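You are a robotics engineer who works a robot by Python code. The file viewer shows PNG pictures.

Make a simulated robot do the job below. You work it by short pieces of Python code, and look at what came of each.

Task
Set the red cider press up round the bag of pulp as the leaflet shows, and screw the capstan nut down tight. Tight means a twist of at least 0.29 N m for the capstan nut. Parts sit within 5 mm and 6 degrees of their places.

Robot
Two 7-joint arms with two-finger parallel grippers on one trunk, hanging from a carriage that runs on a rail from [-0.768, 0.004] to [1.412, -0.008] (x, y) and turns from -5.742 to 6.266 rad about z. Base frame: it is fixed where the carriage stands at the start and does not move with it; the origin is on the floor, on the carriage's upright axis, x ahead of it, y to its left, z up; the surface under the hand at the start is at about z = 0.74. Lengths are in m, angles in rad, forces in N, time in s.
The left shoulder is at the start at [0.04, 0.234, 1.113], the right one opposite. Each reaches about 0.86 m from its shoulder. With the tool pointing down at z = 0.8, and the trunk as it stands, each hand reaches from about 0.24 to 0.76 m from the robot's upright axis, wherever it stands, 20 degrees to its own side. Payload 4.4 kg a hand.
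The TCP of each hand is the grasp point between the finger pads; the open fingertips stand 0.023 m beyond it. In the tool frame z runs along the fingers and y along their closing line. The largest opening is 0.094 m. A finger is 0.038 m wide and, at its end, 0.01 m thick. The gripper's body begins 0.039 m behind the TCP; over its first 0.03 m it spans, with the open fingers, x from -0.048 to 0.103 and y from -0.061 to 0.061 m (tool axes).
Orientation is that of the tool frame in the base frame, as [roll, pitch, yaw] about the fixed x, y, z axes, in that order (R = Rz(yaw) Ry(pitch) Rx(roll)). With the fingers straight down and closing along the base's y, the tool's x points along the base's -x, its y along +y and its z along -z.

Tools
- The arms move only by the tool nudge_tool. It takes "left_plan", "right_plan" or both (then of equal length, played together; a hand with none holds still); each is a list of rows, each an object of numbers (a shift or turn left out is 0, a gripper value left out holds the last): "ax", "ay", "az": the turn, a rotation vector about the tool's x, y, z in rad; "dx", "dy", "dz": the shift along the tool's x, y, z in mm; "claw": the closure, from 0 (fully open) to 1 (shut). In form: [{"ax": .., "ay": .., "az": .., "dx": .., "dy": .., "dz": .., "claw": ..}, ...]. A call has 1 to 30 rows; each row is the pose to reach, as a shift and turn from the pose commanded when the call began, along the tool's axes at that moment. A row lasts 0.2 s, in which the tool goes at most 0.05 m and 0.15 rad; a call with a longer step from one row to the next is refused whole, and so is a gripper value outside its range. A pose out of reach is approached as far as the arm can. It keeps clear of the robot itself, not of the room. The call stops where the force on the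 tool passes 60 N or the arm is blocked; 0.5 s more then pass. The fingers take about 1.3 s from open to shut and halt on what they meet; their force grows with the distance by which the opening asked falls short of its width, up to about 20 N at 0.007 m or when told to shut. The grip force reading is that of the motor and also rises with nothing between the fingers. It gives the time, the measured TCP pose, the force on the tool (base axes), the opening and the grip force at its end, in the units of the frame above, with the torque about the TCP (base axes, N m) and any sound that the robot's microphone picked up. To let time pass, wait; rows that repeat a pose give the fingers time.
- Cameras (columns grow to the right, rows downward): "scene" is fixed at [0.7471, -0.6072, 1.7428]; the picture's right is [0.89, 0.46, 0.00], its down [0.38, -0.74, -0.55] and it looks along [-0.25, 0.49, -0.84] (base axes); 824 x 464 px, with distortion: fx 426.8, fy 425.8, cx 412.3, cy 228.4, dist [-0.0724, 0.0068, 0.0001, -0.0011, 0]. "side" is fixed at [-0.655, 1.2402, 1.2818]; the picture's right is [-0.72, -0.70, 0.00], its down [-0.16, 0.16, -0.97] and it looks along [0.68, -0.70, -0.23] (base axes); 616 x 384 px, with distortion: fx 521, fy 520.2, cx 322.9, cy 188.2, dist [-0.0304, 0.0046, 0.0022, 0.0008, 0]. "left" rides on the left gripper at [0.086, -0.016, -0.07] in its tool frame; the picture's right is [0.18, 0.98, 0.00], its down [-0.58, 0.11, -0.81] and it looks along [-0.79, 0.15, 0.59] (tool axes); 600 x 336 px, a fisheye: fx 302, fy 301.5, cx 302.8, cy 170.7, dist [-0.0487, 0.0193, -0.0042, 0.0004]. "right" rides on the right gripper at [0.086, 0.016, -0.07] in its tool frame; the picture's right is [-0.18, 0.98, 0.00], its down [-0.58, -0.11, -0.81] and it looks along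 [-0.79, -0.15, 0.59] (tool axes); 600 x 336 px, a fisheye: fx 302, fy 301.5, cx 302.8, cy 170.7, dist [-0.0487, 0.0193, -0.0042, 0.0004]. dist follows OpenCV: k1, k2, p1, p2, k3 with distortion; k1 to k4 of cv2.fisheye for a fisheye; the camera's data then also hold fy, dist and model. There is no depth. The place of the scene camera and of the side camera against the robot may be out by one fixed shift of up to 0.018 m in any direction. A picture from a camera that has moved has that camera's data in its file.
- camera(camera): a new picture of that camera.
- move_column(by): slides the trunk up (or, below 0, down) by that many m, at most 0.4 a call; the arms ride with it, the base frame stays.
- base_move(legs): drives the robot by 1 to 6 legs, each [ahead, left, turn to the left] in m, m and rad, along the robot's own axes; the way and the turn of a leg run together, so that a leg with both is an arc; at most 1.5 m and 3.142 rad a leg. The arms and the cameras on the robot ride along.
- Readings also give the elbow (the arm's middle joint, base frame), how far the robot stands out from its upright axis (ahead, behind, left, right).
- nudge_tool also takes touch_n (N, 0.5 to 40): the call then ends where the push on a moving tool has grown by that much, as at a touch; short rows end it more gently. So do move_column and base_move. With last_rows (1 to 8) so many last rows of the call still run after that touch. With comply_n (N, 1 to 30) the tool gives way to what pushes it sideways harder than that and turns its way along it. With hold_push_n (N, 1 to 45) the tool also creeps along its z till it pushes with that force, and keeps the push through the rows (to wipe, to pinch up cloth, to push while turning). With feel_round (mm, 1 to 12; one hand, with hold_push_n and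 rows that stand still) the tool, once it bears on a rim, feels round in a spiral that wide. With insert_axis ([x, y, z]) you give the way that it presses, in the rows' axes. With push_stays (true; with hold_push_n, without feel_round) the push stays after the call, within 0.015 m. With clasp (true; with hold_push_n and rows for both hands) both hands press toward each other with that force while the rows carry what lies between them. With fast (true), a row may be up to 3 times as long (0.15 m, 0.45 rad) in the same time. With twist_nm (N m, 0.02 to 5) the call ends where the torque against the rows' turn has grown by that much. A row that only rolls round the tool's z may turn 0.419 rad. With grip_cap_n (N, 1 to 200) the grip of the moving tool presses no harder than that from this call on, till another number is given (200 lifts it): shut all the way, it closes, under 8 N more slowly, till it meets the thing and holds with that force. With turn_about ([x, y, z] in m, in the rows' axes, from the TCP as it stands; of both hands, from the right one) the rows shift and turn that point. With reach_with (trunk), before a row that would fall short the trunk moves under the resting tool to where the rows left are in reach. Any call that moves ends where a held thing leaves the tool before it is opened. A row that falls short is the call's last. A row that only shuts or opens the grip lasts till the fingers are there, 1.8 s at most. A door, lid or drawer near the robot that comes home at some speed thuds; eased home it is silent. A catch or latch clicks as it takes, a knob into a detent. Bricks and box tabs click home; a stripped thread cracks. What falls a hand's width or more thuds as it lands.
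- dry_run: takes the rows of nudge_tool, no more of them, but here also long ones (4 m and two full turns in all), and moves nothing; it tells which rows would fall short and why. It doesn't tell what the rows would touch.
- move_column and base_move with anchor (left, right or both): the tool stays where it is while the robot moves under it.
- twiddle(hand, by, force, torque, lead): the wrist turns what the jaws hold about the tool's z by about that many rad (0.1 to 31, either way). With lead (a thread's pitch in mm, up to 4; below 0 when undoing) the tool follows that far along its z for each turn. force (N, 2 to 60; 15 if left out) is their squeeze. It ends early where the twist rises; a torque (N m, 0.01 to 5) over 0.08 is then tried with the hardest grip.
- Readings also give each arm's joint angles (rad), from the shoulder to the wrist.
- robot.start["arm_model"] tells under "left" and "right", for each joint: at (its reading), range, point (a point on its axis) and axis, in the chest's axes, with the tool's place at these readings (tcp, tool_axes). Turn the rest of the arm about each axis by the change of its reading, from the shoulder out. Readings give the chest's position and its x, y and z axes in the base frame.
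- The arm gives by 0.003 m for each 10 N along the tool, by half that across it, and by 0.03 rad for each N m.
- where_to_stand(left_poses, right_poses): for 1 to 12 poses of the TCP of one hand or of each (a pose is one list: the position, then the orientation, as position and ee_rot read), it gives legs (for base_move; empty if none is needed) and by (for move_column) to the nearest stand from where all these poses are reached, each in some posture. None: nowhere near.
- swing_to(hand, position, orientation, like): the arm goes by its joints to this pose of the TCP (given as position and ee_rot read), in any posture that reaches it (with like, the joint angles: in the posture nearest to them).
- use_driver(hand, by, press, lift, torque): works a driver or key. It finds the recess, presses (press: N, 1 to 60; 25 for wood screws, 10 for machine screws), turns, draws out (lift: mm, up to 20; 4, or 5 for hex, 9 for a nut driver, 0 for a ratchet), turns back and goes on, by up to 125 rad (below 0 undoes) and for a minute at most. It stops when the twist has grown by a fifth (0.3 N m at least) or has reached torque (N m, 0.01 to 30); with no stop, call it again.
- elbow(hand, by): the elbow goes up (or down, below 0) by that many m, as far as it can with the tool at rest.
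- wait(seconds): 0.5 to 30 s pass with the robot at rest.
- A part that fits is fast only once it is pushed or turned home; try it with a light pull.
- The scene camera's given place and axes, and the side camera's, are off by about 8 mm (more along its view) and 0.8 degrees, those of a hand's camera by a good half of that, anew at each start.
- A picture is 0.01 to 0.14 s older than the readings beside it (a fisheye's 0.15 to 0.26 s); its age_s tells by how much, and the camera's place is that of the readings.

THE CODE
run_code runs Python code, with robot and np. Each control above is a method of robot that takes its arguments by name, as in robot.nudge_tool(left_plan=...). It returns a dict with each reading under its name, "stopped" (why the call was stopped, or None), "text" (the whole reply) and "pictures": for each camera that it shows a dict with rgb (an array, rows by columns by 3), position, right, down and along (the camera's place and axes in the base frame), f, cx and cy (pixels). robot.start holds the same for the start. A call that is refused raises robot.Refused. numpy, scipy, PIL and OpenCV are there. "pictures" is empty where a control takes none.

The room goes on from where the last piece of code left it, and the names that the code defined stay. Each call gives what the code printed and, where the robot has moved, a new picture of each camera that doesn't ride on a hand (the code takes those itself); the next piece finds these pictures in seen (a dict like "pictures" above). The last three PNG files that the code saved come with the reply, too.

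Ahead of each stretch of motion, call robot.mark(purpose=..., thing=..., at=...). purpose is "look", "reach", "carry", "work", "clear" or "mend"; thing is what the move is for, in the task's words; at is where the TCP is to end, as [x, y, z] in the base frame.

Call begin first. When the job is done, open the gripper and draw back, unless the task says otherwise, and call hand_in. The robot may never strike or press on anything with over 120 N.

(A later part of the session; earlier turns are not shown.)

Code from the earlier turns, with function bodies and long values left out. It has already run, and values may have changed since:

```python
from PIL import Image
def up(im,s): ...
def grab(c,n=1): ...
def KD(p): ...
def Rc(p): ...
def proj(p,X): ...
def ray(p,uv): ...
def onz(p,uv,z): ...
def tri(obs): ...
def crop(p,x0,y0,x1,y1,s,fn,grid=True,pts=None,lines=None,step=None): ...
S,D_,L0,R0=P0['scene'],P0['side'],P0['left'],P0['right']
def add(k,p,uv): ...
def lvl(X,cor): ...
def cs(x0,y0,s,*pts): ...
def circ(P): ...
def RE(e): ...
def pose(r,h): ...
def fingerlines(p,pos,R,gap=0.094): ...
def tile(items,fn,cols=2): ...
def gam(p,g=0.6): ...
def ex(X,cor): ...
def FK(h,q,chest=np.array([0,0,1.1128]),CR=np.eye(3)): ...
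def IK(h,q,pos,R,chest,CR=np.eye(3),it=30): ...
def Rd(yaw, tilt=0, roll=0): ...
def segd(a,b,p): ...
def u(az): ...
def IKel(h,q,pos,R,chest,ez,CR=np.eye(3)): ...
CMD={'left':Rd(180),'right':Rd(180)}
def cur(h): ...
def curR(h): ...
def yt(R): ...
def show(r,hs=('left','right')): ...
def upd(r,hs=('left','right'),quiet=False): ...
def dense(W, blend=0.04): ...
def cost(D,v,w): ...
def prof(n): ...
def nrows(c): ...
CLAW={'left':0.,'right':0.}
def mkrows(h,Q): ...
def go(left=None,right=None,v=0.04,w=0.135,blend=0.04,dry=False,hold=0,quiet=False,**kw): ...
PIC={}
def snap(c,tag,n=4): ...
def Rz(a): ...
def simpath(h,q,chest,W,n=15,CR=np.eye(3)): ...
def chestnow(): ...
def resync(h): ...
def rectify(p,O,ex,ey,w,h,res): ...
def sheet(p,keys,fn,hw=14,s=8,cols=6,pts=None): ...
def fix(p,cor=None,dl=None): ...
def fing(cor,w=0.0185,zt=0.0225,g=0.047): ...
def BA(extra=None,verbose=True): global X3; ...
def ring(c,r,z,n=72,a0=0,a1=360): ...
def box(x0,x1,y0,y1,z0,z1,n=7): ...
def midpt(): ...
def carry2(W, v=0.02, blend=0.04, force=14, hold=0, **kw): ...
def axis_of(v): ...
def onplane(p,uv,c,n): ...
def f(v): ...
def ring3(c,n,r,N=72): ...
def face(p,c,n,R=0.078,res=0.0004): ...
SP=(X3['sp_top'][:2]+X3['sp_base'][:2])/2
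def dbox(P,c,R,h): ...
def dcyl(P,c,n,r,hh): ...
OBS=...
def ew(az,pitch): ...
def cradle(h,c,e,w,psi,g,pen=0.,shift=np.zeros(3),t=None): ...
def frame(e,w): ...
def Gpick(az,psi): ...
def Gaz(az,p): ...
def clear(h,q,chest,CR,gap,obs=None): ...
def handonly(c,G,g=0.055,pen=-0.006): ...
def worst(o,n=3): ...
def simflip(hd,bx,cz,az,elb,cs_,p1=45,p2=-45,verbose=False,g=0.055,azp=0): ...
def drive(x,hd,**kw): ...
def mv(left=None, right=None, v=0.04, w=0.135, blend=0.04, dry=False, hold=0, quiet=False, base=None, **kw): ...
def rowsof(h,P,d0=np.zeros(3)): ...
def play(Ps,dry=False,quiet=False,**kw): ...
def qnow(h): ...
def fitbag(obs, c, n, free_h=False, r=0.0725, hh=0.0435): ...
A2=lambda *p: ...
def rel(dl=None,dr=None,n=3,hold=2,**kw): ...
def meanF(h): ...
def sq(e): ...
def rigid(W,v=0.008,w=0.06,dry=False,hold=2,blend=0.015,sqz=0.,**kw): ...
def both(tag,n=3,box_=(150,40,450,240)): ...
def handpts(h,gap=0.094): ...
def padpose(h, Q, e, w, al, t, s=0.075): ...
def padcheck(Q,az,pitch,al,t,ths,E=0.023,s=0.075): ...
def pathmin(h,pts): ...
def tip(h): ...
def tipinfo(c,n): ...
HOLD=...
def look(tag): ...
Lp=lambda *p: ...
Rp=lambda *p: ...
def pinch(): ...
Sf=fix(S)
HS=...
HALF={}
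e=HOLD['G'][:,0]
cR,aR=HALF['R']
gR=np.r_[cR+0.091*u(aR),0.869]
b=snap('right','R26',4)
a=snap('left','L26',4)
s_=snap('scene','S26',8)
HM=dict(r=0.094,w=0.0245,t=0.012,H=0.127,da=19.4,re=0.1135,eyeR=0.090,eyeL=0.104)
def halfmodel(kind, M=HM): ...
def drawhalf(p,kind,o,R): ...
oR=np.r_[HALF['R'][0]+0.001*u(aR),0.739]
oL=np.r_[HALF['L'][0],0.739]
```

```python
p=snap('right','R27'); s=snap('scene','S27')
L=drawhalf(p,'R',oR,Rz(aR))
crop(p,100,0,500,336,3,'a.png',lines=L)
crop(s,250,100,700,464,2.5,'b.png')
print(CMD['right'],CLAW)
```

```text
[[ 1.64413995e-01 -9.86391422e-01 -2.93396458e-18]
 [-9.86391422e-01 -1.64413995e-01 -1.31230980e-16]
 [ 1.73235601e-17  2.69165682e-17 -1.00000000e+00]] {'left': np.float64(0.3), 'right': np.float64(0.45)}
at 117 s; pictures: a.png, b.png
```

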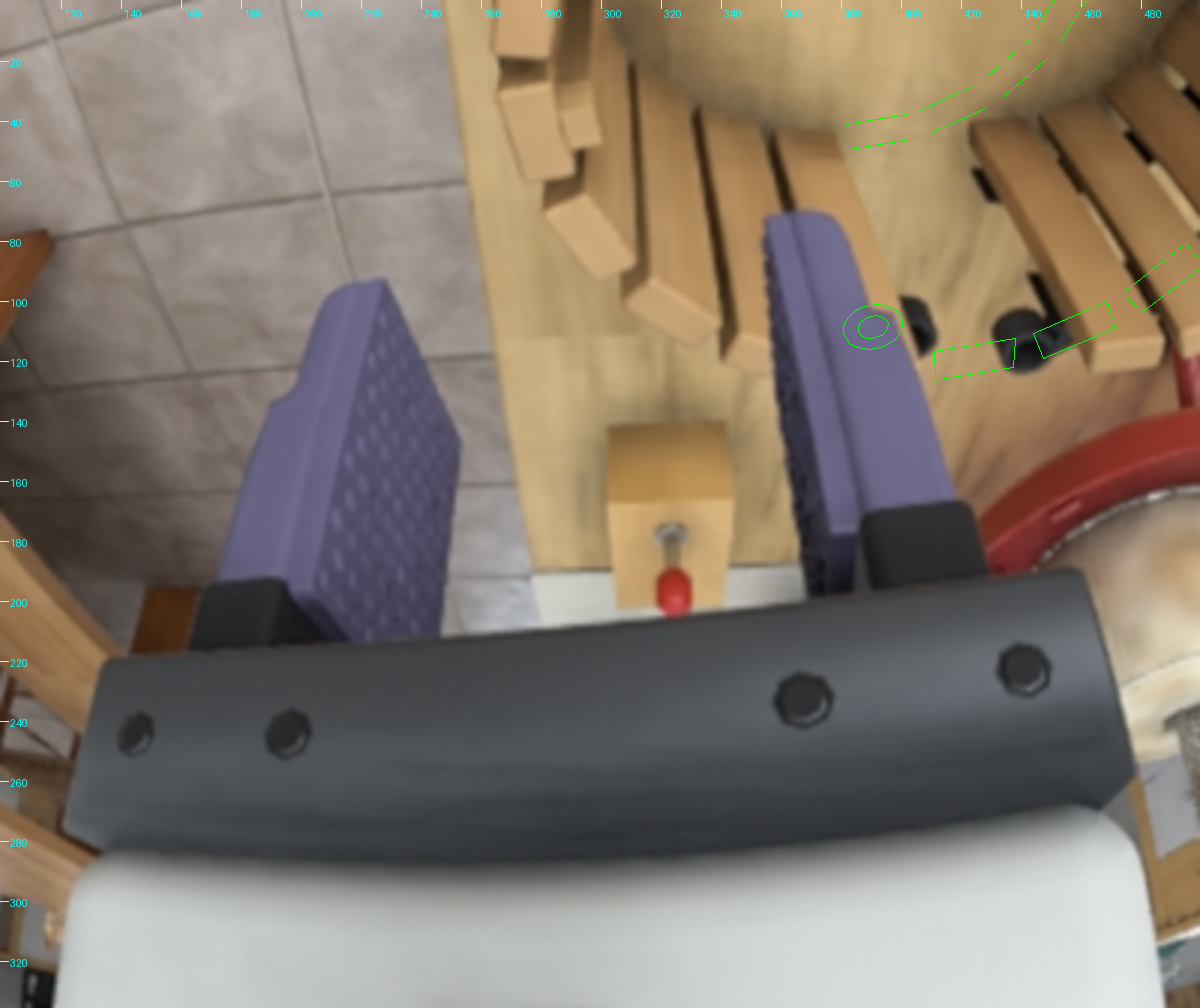

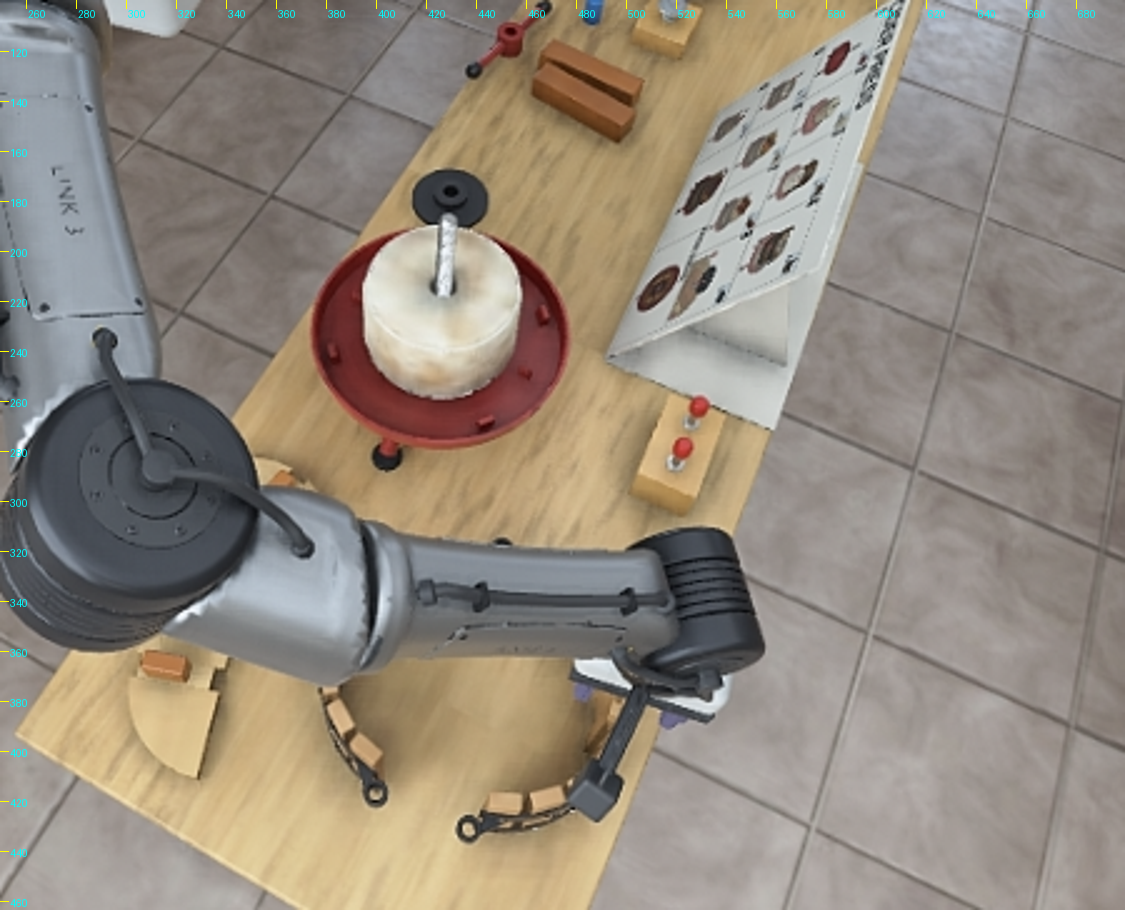

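```python
L=drawhalf(p,'R',oR,Rz(np.radians(aR)))
gp=proj(fix(p),np.array([gR, gR+[0,0,-0.003]]))
crop(p,220,0,460,160,5,'a.png',lines=L,pts=gp)
print(HM)
```

```text
{'r': 0.094, 'w': 0.0245, 't': 0.012, 'H': 0.127, 'da': 19.4, 're': 0.1135, 'eyeR': 0.09, 'eyeL': 0.104}
at 117 s; pictures: a.png
```

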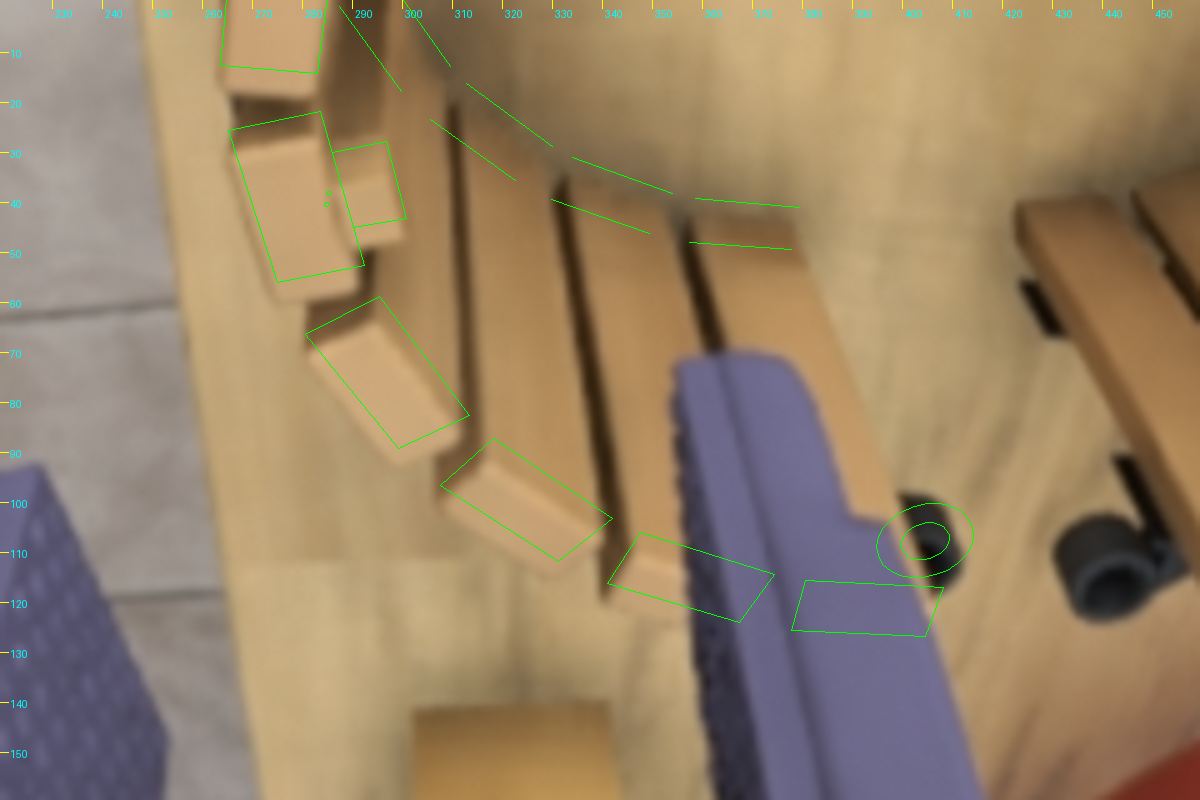

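```python
g=gR+np.array([0.0,0.0015,0.001])
robot.mark(purpose="reach",thing="first basket half",at=[float(x) for x in g])
r=mv(right=[(g+[0,0,0.05],Rd(aR-90),0.5),(g,None,0.55)],v=0.03,blend=0.02)
p=snap('right','R28')
L=drawhalf(p,'R',oR,Rz(np.radians(aR)))
crop(p,100,0,600,336,2.4,'a.png',lines=L)
print(cur('right'),g)
```

```text
t 118.7 stopped: None
  right [0.8062, -0.3417, 0.8711] yaw/tilt/roll [-81.36, 0.34, 0.26] F [-0.1, 0.2, -0.5] M [-0.03, 0.0, 0.03] gap 0.0423 grip 0.0 elbow [0.5624, -0.4495, 1.2193] q [1.178, 0.846, -1.838, 1.171, 1.543, -0.956, -1.208]
   | right joints allow a turn about the tool's z of: [4.189, -1.745]
[ 0.8062 -0.3417  0.8711] [ 0.80736162 -0.34243833  0.87      ]
at 119 s; pictures: scene, side, a.png
```

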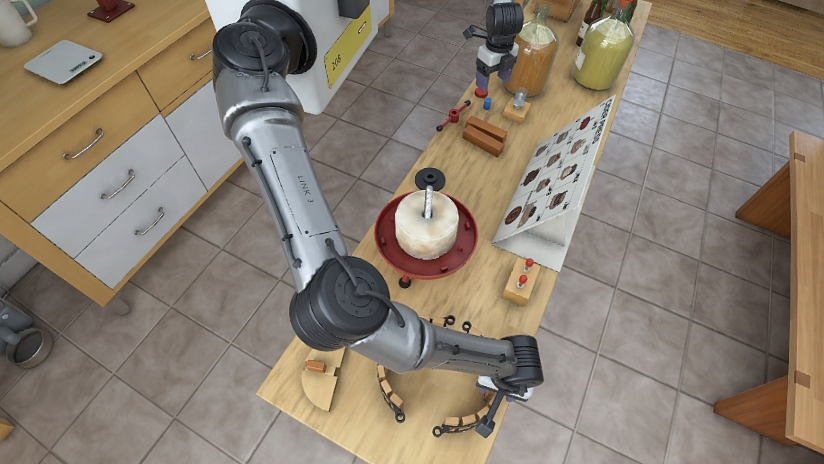

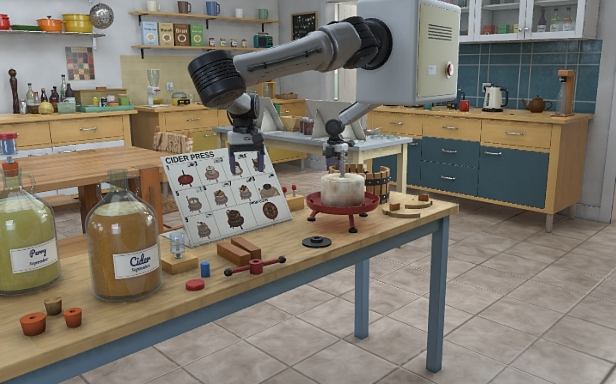

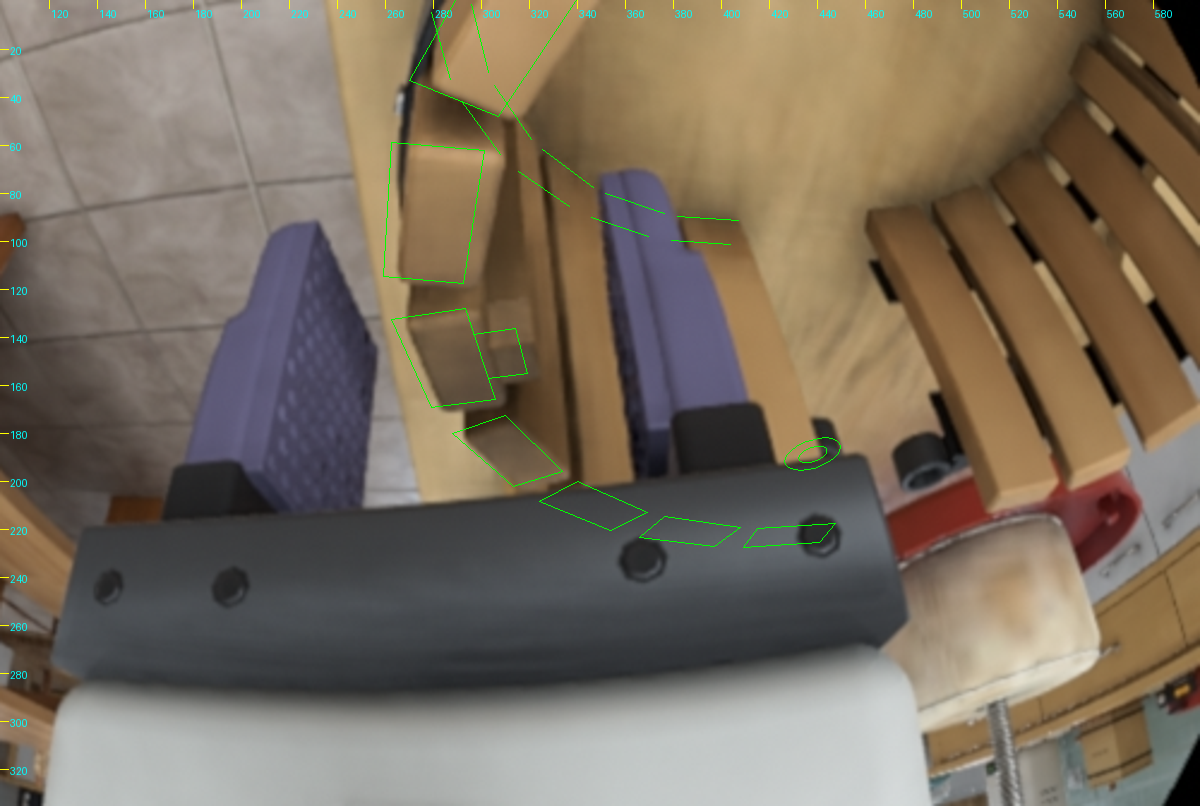

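```python
c=cur('right')
r=mv(right=[(c+[-0.0005,0,-0.001],None,1.0)],hold=5,grip_cap_n=200)
print(r['text'][:900])
p=snap('right','R29')
L=drawhalf(p,'R',oR,Rz(np.radians(aR)))
crop(p,100,0,600,336,2.4,'a.png',lines=L)
```

```text
t 120.0 stopped: None
  right [0.806, -0.3441, 0.8697] yaw/tilt/roll [-81.36, 0.34, 0.15] F [-0.9, -0.2, 0.0] M [0.07, -0.08, 0.08] gap 0.0202 grip 20.0 elbow [0.562, -0.4522, 1.2198] q [1.176, 0.848, -1.838, 1.175, 1.539, -0.953, -1.206]
   | left_mean force: [-0.26, 0.22, 0.13]
   | right_mean force: [-0.19, 0.35, 0.22]
   | right joints allow a turn about the tool's z of: [4.189, -1.745]
time: 120.0
left_position: [0.4966, 0.3616, 1.0084]
left_ee_rot: [-3.139, 0.006, 2.628]
left_ft_force: [-0.5, 1.0, -0.1]
left_mean force: [-0.26, 0.22, 0.13]
left_ft_torque: [0.01, -0.03, 0.03]
left_finger_gap: 0.0664
left_grasp_force: 0.0
left_joint angles: [0.956, 1.25, -1.435, 2.281, 1.126, -1.353, 0.405]
left_elbow: [0.2796, 0.5994, 1.2513]
right_position: [0.806, -0.3441, 0.8697]
right_ee_rot: [3.139, 0.006, -1.42]
right_ft_force: [-0.9, -0.2, 0.0]
right_mean force: [-0.19, 0.35, 0.22]
right_ft_torque: [0.07, -0.08, 0.08]
right_finger_gap: 0.0202
right_grasp_force: 20.0
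right_joint angles: [1.176, 0.848, -1.838, 1.175, 1.539, -0.953, -1.206]
right_elbow: [0.562, -0.4522, 1.2198]
right joints allow a turn about the tool's z of: [4.189, -1.745]
trunk travel left (down, up): [-0.469, 0.301]
robot x, y, heading: [0.2039, -0.0008, 0.151]
stands out: [0.599, 0.094, 0.651, 0.569]
chest pos
at 120 s; pictures: scene, side, a.png
```

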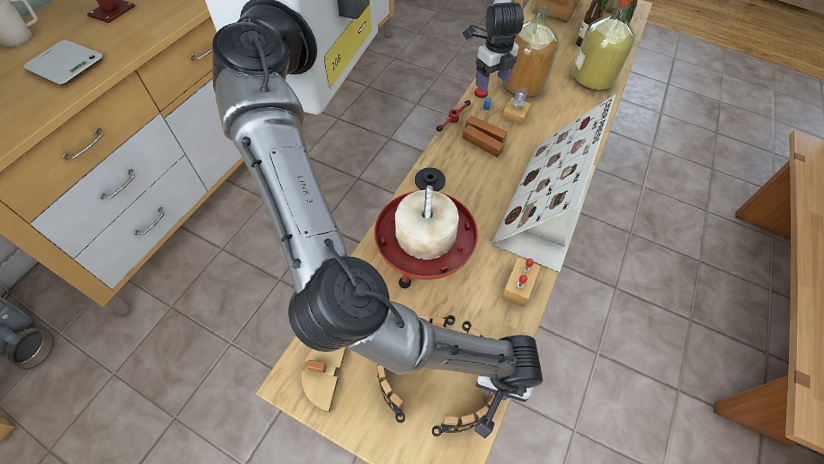

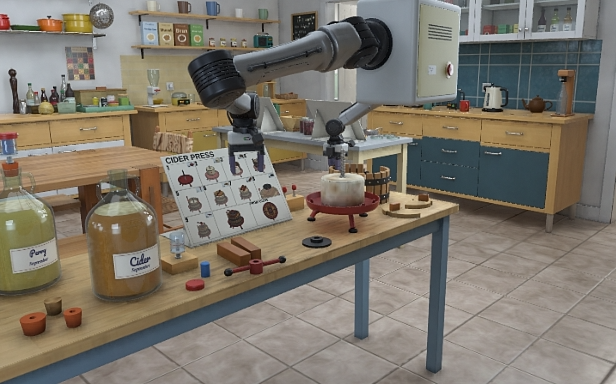

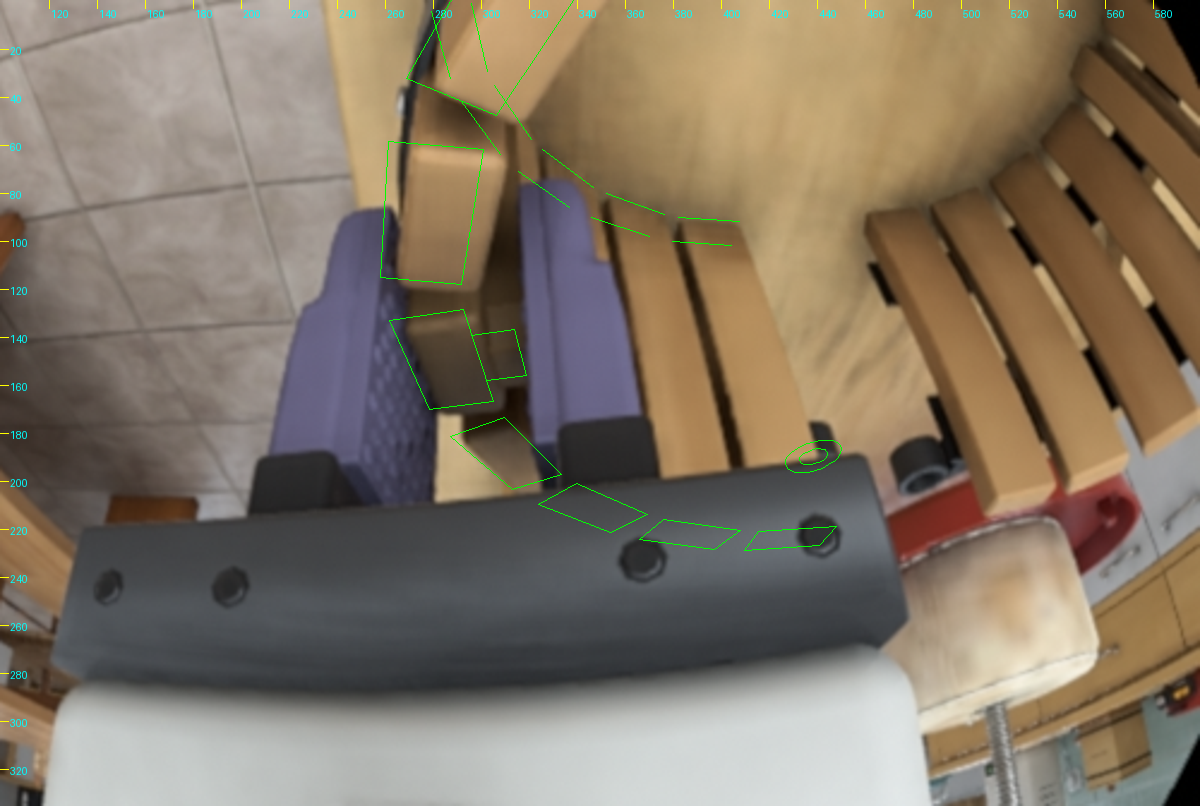

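```python
GR0=dict(tcp=cur('right'),R=curR('right'))
robot.mark(purpose="carry",thing="first basket half",at=[0.511,-0.153,0.9385])
c=cur('right')
r=mv(right=[(c+[0,0,0.06],None,None)],v=0.02,hold=3)
p=snap('right','R30'); s=snap('scene','S30')
a=PIC['R29']['rgb'].astype(float); b=p['rgb'].astype(float)
Image.fromarray(np.r_[PIC['R29']['rgb'],p['rgb']]).resize((1200,1344),Image.BICUBIC).save('a.png')
```

```text
t 121.5 stopped: None
  right [0.8054, -0.3424, 0.9313] yaw/tilt/roll [-81.25, 0.4, -0.03] F [-0.4, 1.2, -4.4] M [0.01, -0.14, 0.02] gap 0.0202 grip 20.4 elbow [0.5535, -0.4722, 1.2553] q [1.295, 0.932, -1.854, 1.335, 1.524, -1.04, -1.136]
   | left_mean force: [0.18, 0.11, -0.45]
   | right_mean force: [0.18, -0.14, -4.88]
   | right joints allow a turn about the tool's z of: [4.014, -1.745]
at 122 s; pictures: scene, side, a.png
```

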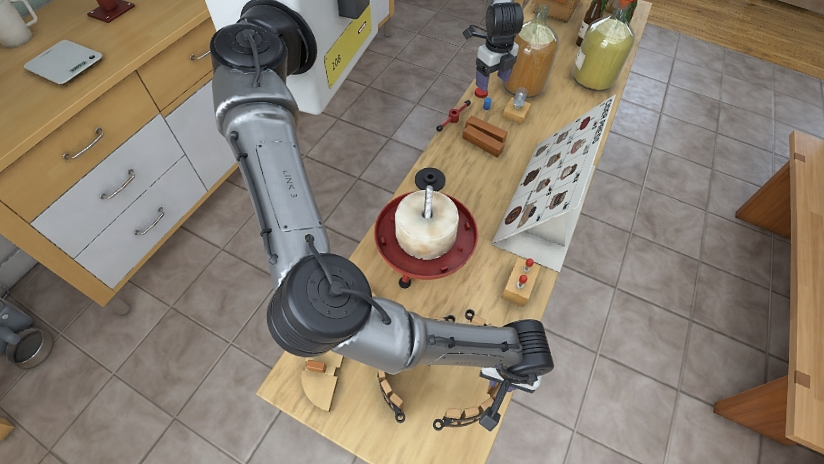

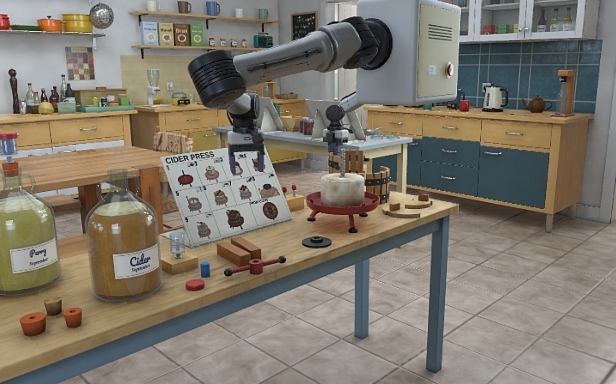

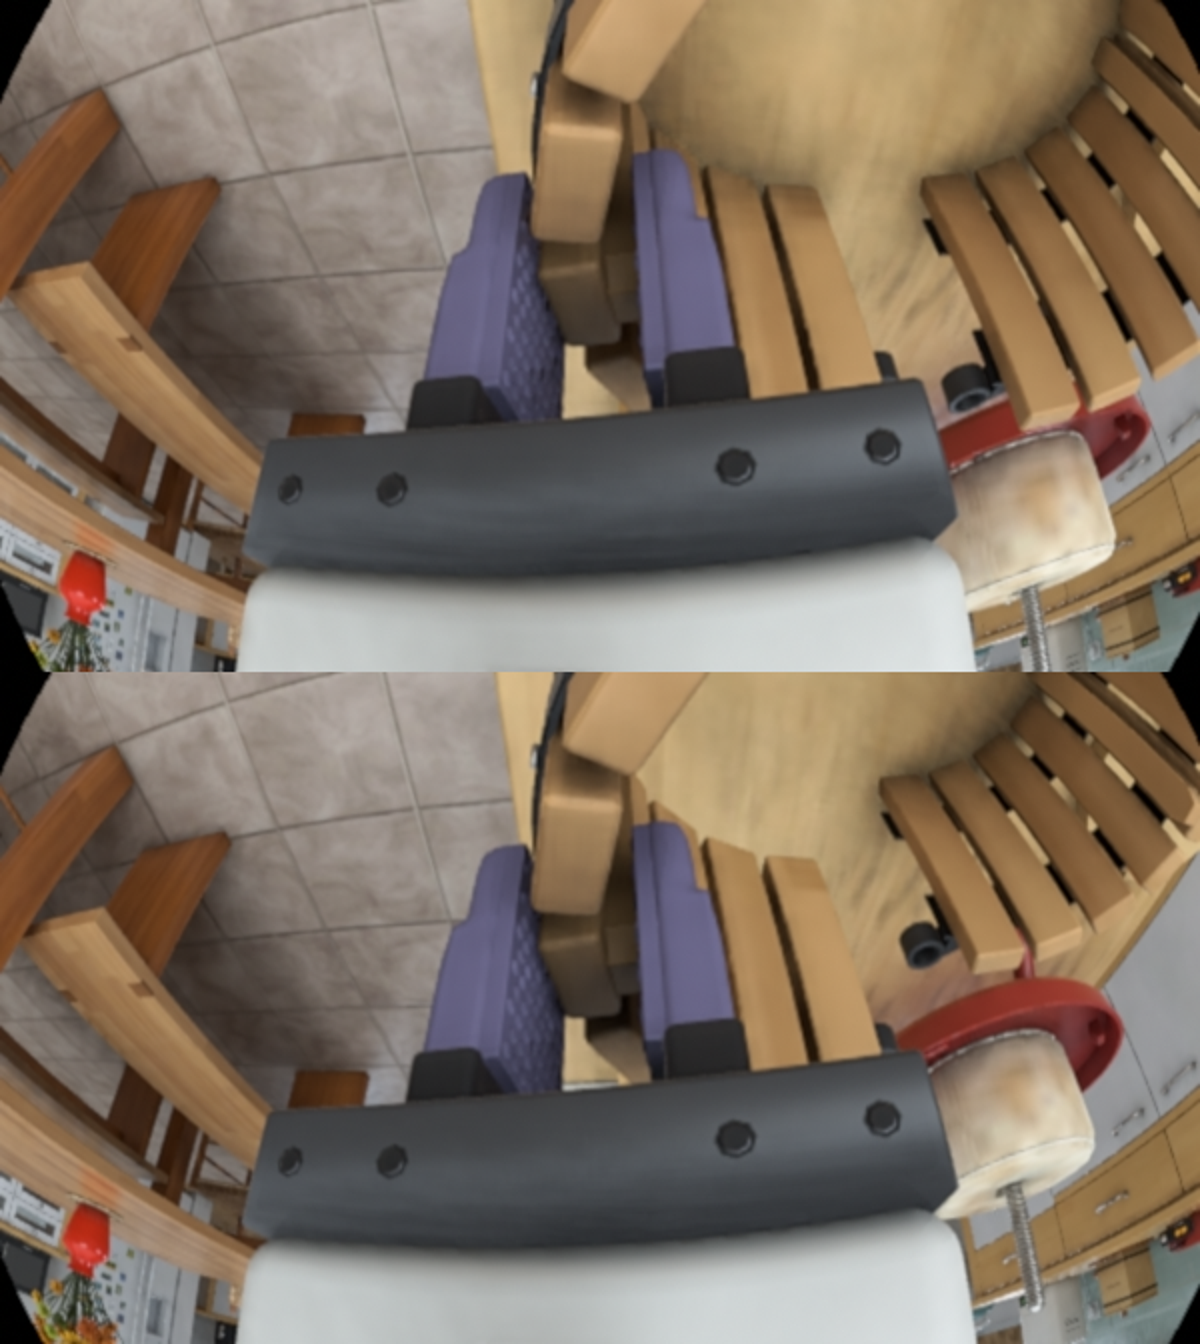

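```python
c=cur('right')
W=[(np.r_[c[:2],1.025],None,None),(np.array([0.60,-0.30,1.025]),Rd(-160),None),(np.array([0.511,-0.22,1.02]),Rd(-180),None),(np.array([0.511,-0.156,0.985]),Rd(-180),None)]
r=mv(right=W,dry=True)
print(list(OBS))
# swept path of the half against bag / other half
oh=GR0['R'].T@(oR+[-0.002,0,0]-GR0['tcp']); Rh=GR0['R'].T@Rz(np.radians(aR))
print(oh,Rh)
```

```text
19 rows: every row is in reach
['table', 'leaflet', 'rim', 'floor', 'spindle', 'block1', 'block2', 'washer', 'nut', 'airlock', 'jug', 'ablock', 'blue', 'spout']
[0.00182147 0.09025842 0.13092587] [[-0.01436681 -0.99987879 -0.00599996]
 [-0.99989365  0.01435147  0.0025926 ]
 [-0.00250618  0.00603657 -0.99997864]]
at 122 s; pictures: scene, side
```

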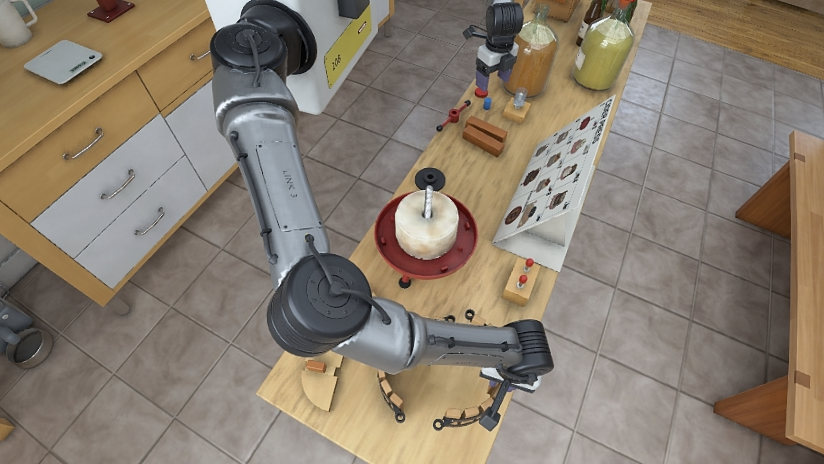

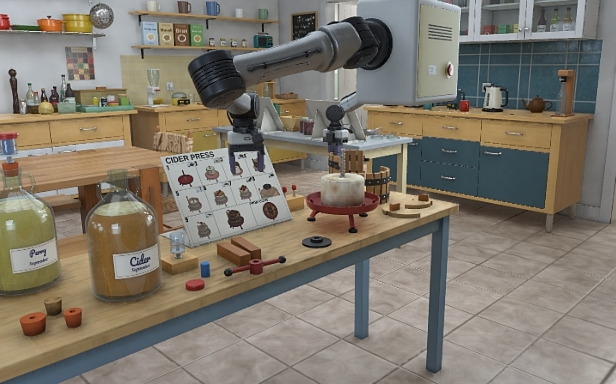

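```python
def plan(h,W,v=0.04,w=0.135,blend=0.04):
    got={}
    global play
    old=play
    def cap(Ps,*a,**k): got.update(Ps)
    play=cap
    try: mv(**{h:W},v=v,w=w,blend=blend)
    finally: play=old
    return [(cur(h)+d,R,c) for d,R,c in got[h]]
def halfpts(kind):
    P=[]
    for a in np.linspace(-86,86,25):
        for rr in (0.088,0.102):
            for z in np.linspace(0,0.127,6): P.append(np.r_[rr*u(a),z])
    for sg in (1,-1):
        for a in range(0,360,45):
            for z in (HM['eye'+kind],HM['eye'+kind]-0.014): P.append(np.r_[0.01*u(a)+[0,sg*0.1135],z])
    for z in np.linspace(0,.127,6): P.append([0.081,0,z])
    return np.array(P)
from scipy.spatial import cKDTree
HLw=np.array([0.6629,-0.3684,0.739])+halfpts('L')@Rz(np.radians(179.16)).T
tr=cKDTree(HLw)
def dbag(P): 
    r_=np.linalg.norm(P[:,:2]-SP[:2],axis=1)-0.075; z=P[:,2]-0.90
    return np.where((r_>0)&(z>0),np.hypot(r_,z),np.maximum(r_,z))
ch,CR=chestnow()
W=[(np.r_[c[:2],1.03],None,None),(np.array([0.60,-0.30,1.025]),Rd(-160),None),(np.array([0.511,-0.22,1.02]),Rd(-180),None),(np.array([0.511,-0.156,0.985]),Rd(-180),None)]
q=qnow('right')
for P,R,cl in plan('right',W,v=0.03,w=0.11,blend=0.03):
    Hp=P+(oh+halfpts('R')@Rh.T)@R.T
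    q,e=IK('right',q,P,R,ch,CR)
    print(P.round(3),'zmin %.3f'%Hp[:,2].min(),'L %.3f'%tr.query(Hp)[0].min(),'bag %.3f'%dbag(Hp).min(),worst(clear('right',q,ch,CR,0.02),2),q.round(2))
```

```text
[ 0.805 -0.342  0.941] zmin 0.810 L 0.032 bag 0.177 [('rH-table', 0.179), ('rH-rim', 0.265)] [ 1.32  0.94 -1.85  1.35  1.52 -1.06 -1.14]
[ 0.805 -0.342  0.963] zmin 0.832 L 0.031 bag 0.177 [('rH-table', 0.201), ('rH-rim', 0.274)] [ 1.36  0.97 -1.85  1.4   1.52 -1.1  -1.13]
[ 0.805 -0.342  0.992] zmin 0.860 L 0.036 bag 0.181 [('rH-table', 0.23), ('rH-rim', 0.287)] [ 1.4   1.   -1.84  1.44  1.53 -1.16 -1.12]
[ 0.8   -0.341  1.02 ] zmin 0.888 L 0.052 bag 0.184 [('rH-table', 0.258), ('rH-rim', 0.297)] [ 1.45  1.03 -1.83  1.51  1.53 -1.21 -1.06]
[ 0.784 -0.338  1.029] zmin 0.897 L 0.052 bag 0.175 [('rH-table', 0.267), ('rH-rim', 0.291)] [ 1.47  1.07 -1.83  1.59  1.51 -1.22 -0.91]
[ 0.769 -0.335  1.029] zmin 0.898 L 0.047 bag 0.165 [('rH-table', 0.267), ('rH-rim', 0.281)] [ 1.47  1.1  -1.84  1.66  1.49 -1.22 -0.76]
[ 0.753 -0.332  1.029] zmin 0.897 L 0.050 bag 0.157 [('rH-table', 0.267), ('rH-rim', 0.271)] [ 1.47  1.12 -1.84  1.72  1.47 -1.22 -0.61]
[ 0.737 -0.328  1.028] zmin 0.897 L 0.051 bag 0.151 [('rH-rim', 0.261), ('rH-table', 0.266)] [ 1.47  1.15 -1.85  1.78  1.45 -1.22 -0.47]
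[ 0.722 -0.325  1.028] zmin 0.896 L 0.042 bag 0.145 [('rH-rim', 0.252), ('rH-table', 0.266)] [ 1.47  1.17 -1.85  1.84  1.42 -1.22 -0.32]
[ 0.706 -0.322  1.028] zmin 0.896 L 0.032 bag 0.140 [('rH-rim', 0.244), ('rH-spindle', 0.259)] [ 1.46  1.2  -1.85  1.9   1.4  -1.22 -0.18]
[ 0.69  -0.319  1.027] zmin 0.896 L 0.031 bag 0.135 [('rH-rim', 0.236), ('rH-spindle', 0.247)] [ 1.45  1.22 -1.86  1.96  1.38 -1.22 -0.04]
[ 0.675 -0.315  1.027] zmin 0.895 L 0.031 bag 0.130 [('rH-rim', 0.229), ('rH-spindle', 0.237)] [ 1.45  1.24 -1.86  2.01  1.35 -1.23  0.11]
[ 0.659 -0.312  1.026] zmin 0.895 L 0.030 bag 0.125 [('rH-rim', 0.222), ('rH-spindle', 0.228)] [ 1.44  1.26 -1.86  2.06  1.33 -1.23  0.25]
[ 0.643 -0.309  1.026] zmin 0.895 L 0.030 bag 0.122 [('rH-rim', 0.216), ('rH-spindle', 0.219)] [ 1.43  1.28 -1.86  2.12  1.3  -1.23  0.39]
[ 0.627 -0.306  1.026] zmin 0.894 L 0.029 bag 0.119 [('rH-rim', 0.21), ('rH-spindle', 0.211)] [ 1.42  1.3  -1.87  2.17  1.28 -1.23  0.54]
[ 0.611 -0.301  1.025] zmin 0.894 L 0.028 bag 0.115 [('rH-spindle', 0.201), ('rH-rim', 0.204)] [ 1.4   1.32 -1.87  2.22  1.25 -1.24  0.69]
[ 0.591 -0.291  1.024] zmin 0.893 L 0.028 bag 0.106 [('rH-spindle', 0.185), ('rH-rim', 0.195)] [ 1.39  1.32 -1.87  2.28  1.21 -1.25  0.86]
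[ 0.569 -0.273  1.023] zmin 0.892 L 0.030 bag 0.083 [('rH-spindle', 0.162), ('rH-rim', 0.184)] [ 1.36  1.3  -1.88  2.36  1.16 -1.26  1.05]
[ 0.548 -0.253  1.022] zmin 0.891 L 0.046 bag 0.063 [('rH-spindle', 0.14), ('rH-rim', 0.175)] [ 1.34  1.26 -1.89  2.42  1.1  -1.28  1.25]
[ 0.527 -0.234  1.021] zmin 0.889 L 0.067 bag 0.048 [('rH-spindle', 0.12), ('rH-rim', 0.168)] [ 1.3   1.21 -1.89  2.48  1.05 -1.31  1.44]
[ 0.513 -0.209  1.013] zmin 0.882 L 0.090 bag 0.032 [('rH-spindle', 0.095), ('rA-spindle', 0.146)] [ 1.26  1.13 -1.89  2.5   1.   -1.34  1.61]
[ 0.511 -0.184  1.   ] zmin 0.869 L 0.111 bag 0.019 [('rH-spindle', 0.066), ('rA-spindle', 0.119)] [ 1.23  1.02 -1.9   2.48  0.96 -1.35  1.7 ]
[ 0.511 -0.165  0.99 ] zmin 0.858 L 0.127 bag 0.013 [('rH-spindle', 0.045), ('rA-spindle', 0.098)] [ 1.21  0.95 -1.89  2.45  0.95 -1.36  1.75]
[ 0.511 -0.156  0.985] zmin 0.853 L 0.133 bag 0.010 [('rH-spindle', 0.035), ('rA-spindle', 0.088)] [ 1.19  0.92 -1.89  2.43  0.94 -1.37  1.77]
at 122 s; pictures: none, as the robot has not moved
```

```python
W[-1]=(np.array([0.511,-0.158,0.98]),Rd(-180),None)
r=mv(right=W,v=0.03,w=0.11,blend=0.03,hold=2)
p=snap('right','R31'); s=snap('scene','S31'); d=snap('side','D31'); l=snap('left','L31')
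def inhand(h,oh,Rh): return cur(h)+curR(h)@oh, curR(h)@Rh
o,R=inhand('right',oh,Rh); print(o,R)
crop(p,0,0,600,336,2,'a.png',lines=drawhalf(p,'R',o,R))
crop(s,350,160,510,310,7,'b.png',lines=drawhalf(s,'R',o,R))
crop(d,280,110,420,250,7,'c.png',lines=drawhalf(d,'R',o,R))
```

```text
t 127.2 stopped: None
  right [0.5144, -0.1569, 0.9793] yaw/tilt/roll [179.22, -0.29, 0.32] F [-0.4, 0.5, -4.9] M [-0.17, 0.01, -0.03] gap 0.0202 grip 19.7 elbow [0.5475, -0.4713, 1.2287] q [1.204, 0.922, -1.901, 2.419, 0.946, -1.347, 1.768]
   | left_mean force: [-0.01, 0.2, -0.05]
   | right_mean force: [0.0, 0.45, -5.12]
   | right joints allow a turn about the tool's z of: [1.396, -5.061]
[ 0.51316343 -0.06588556  0.84889169] [[ 7.59110559e-04  9.99939672e-01  1.09579636e-02]
 [-9.99994726e-01  7.93662988e-04 -3.14917563e-03]
 [-3.15768258e-03 -1.09555153e-02  9.99935001e-01]]
at 127 s; pictures: scene, side, a.png, b.png, c.png
```

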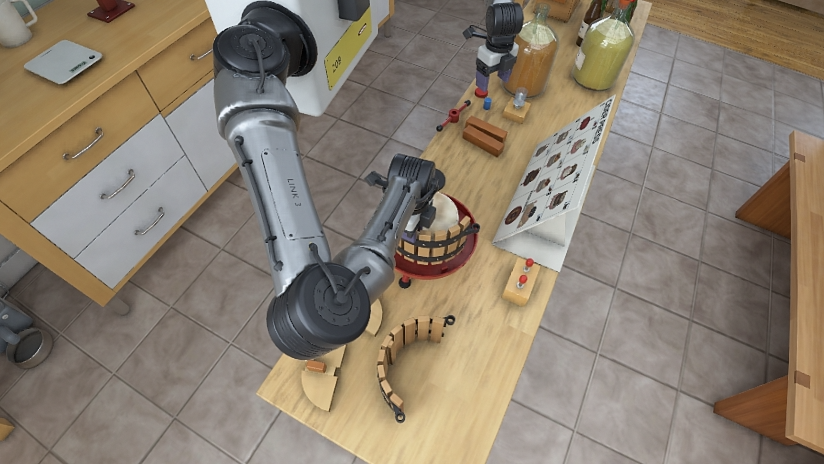

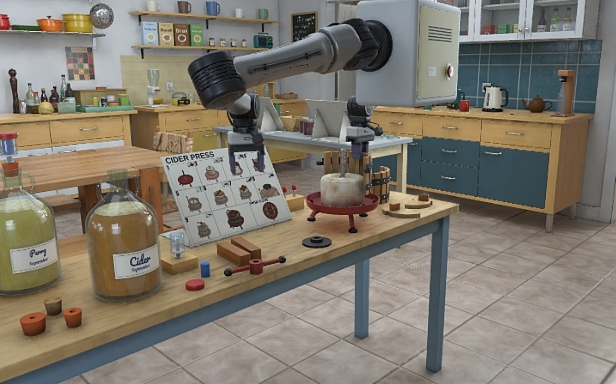

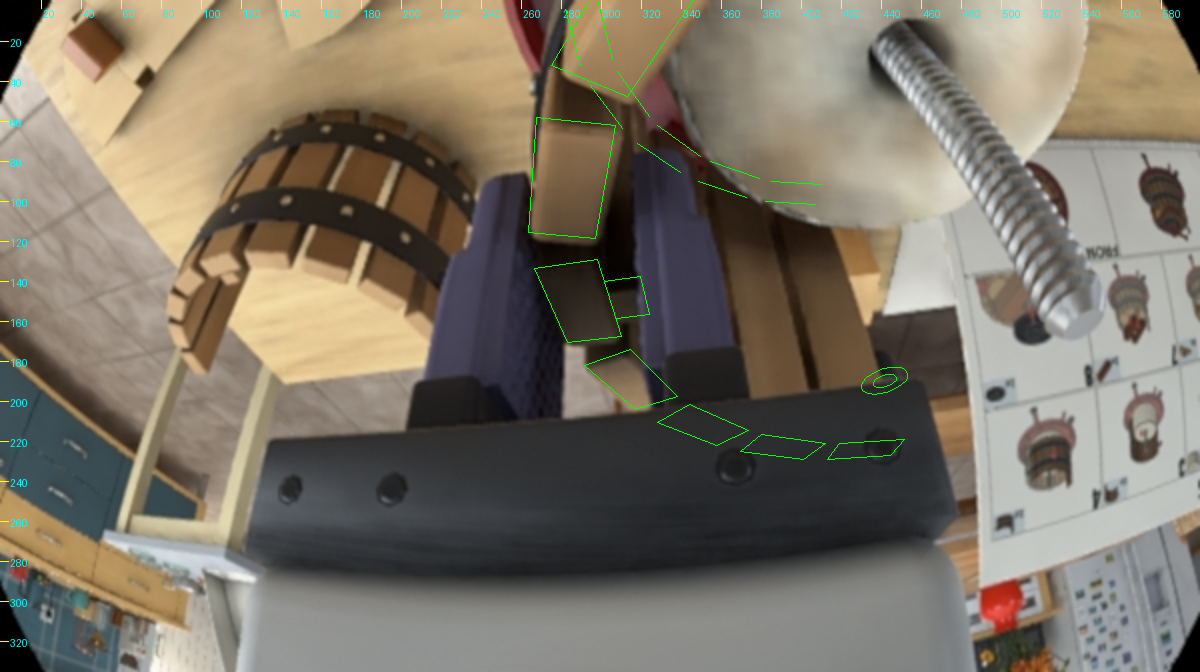

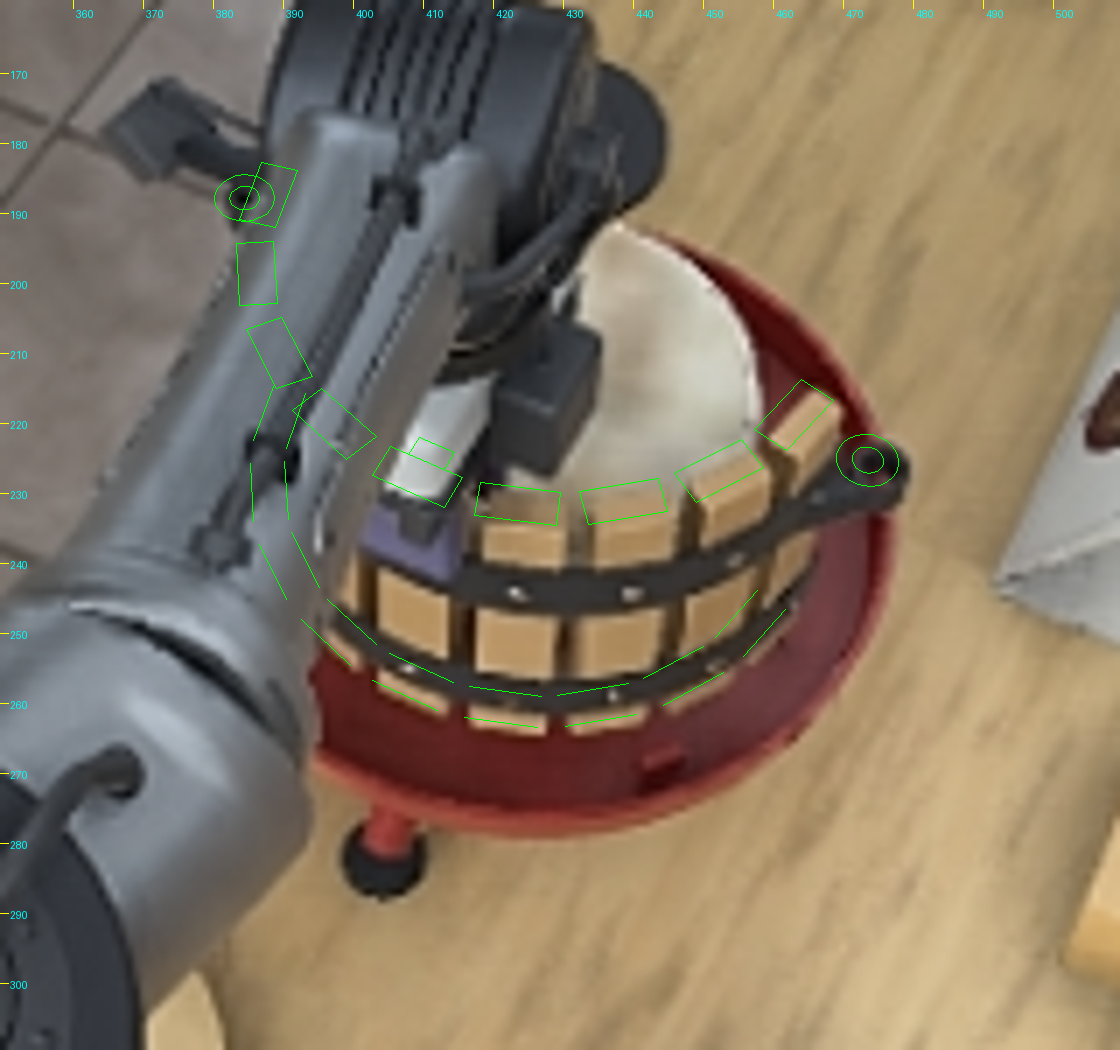

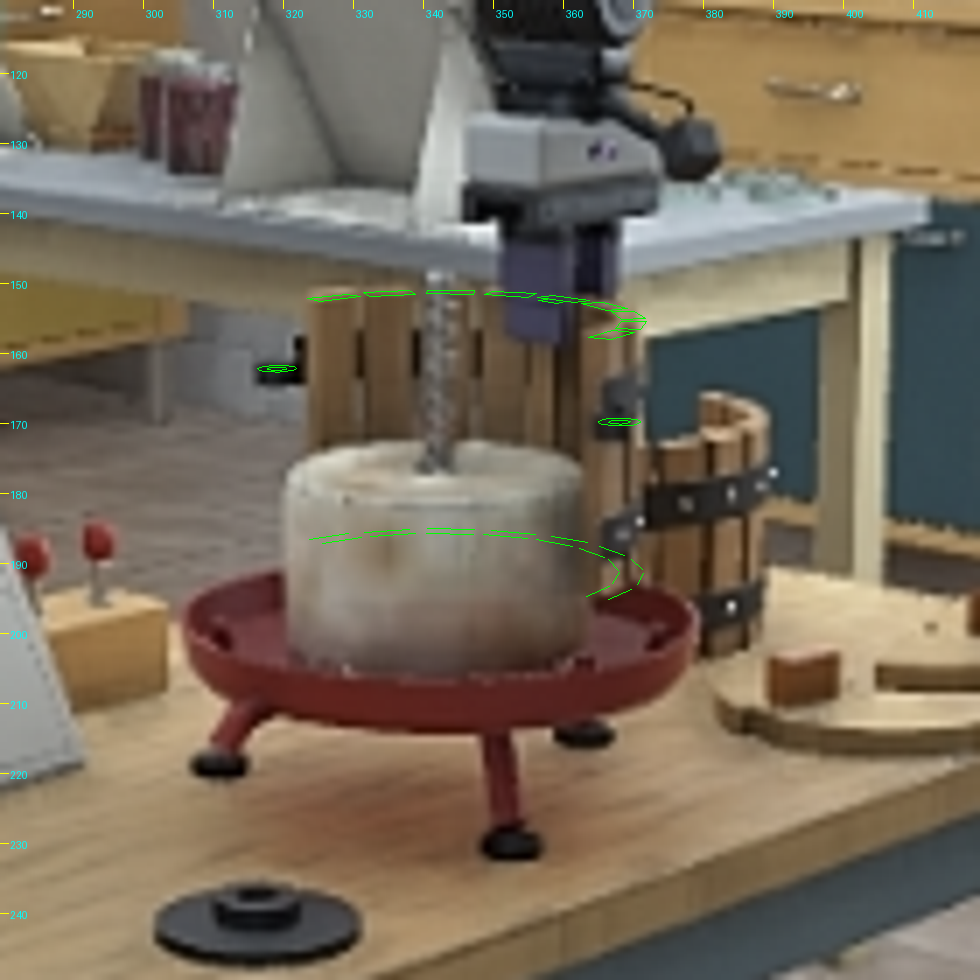

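```python
pf=fix(p)
L=[proj(pf,ring(SP[:2],0.007,z,25)) for z in (0.90,0.95,0.997)]+[proj(pf,ring(SP[:2],0.004,1.0017,25))]+[proj(pf,ring(SP[:2],0.075,0.895,60))]
crop(p,320,0,580,190,4.5,'a.png',lines=L)
print(SP)
```

```text
[ 0.51104777 -0.0617662 ]
at 127 s; pictures: a.png
```

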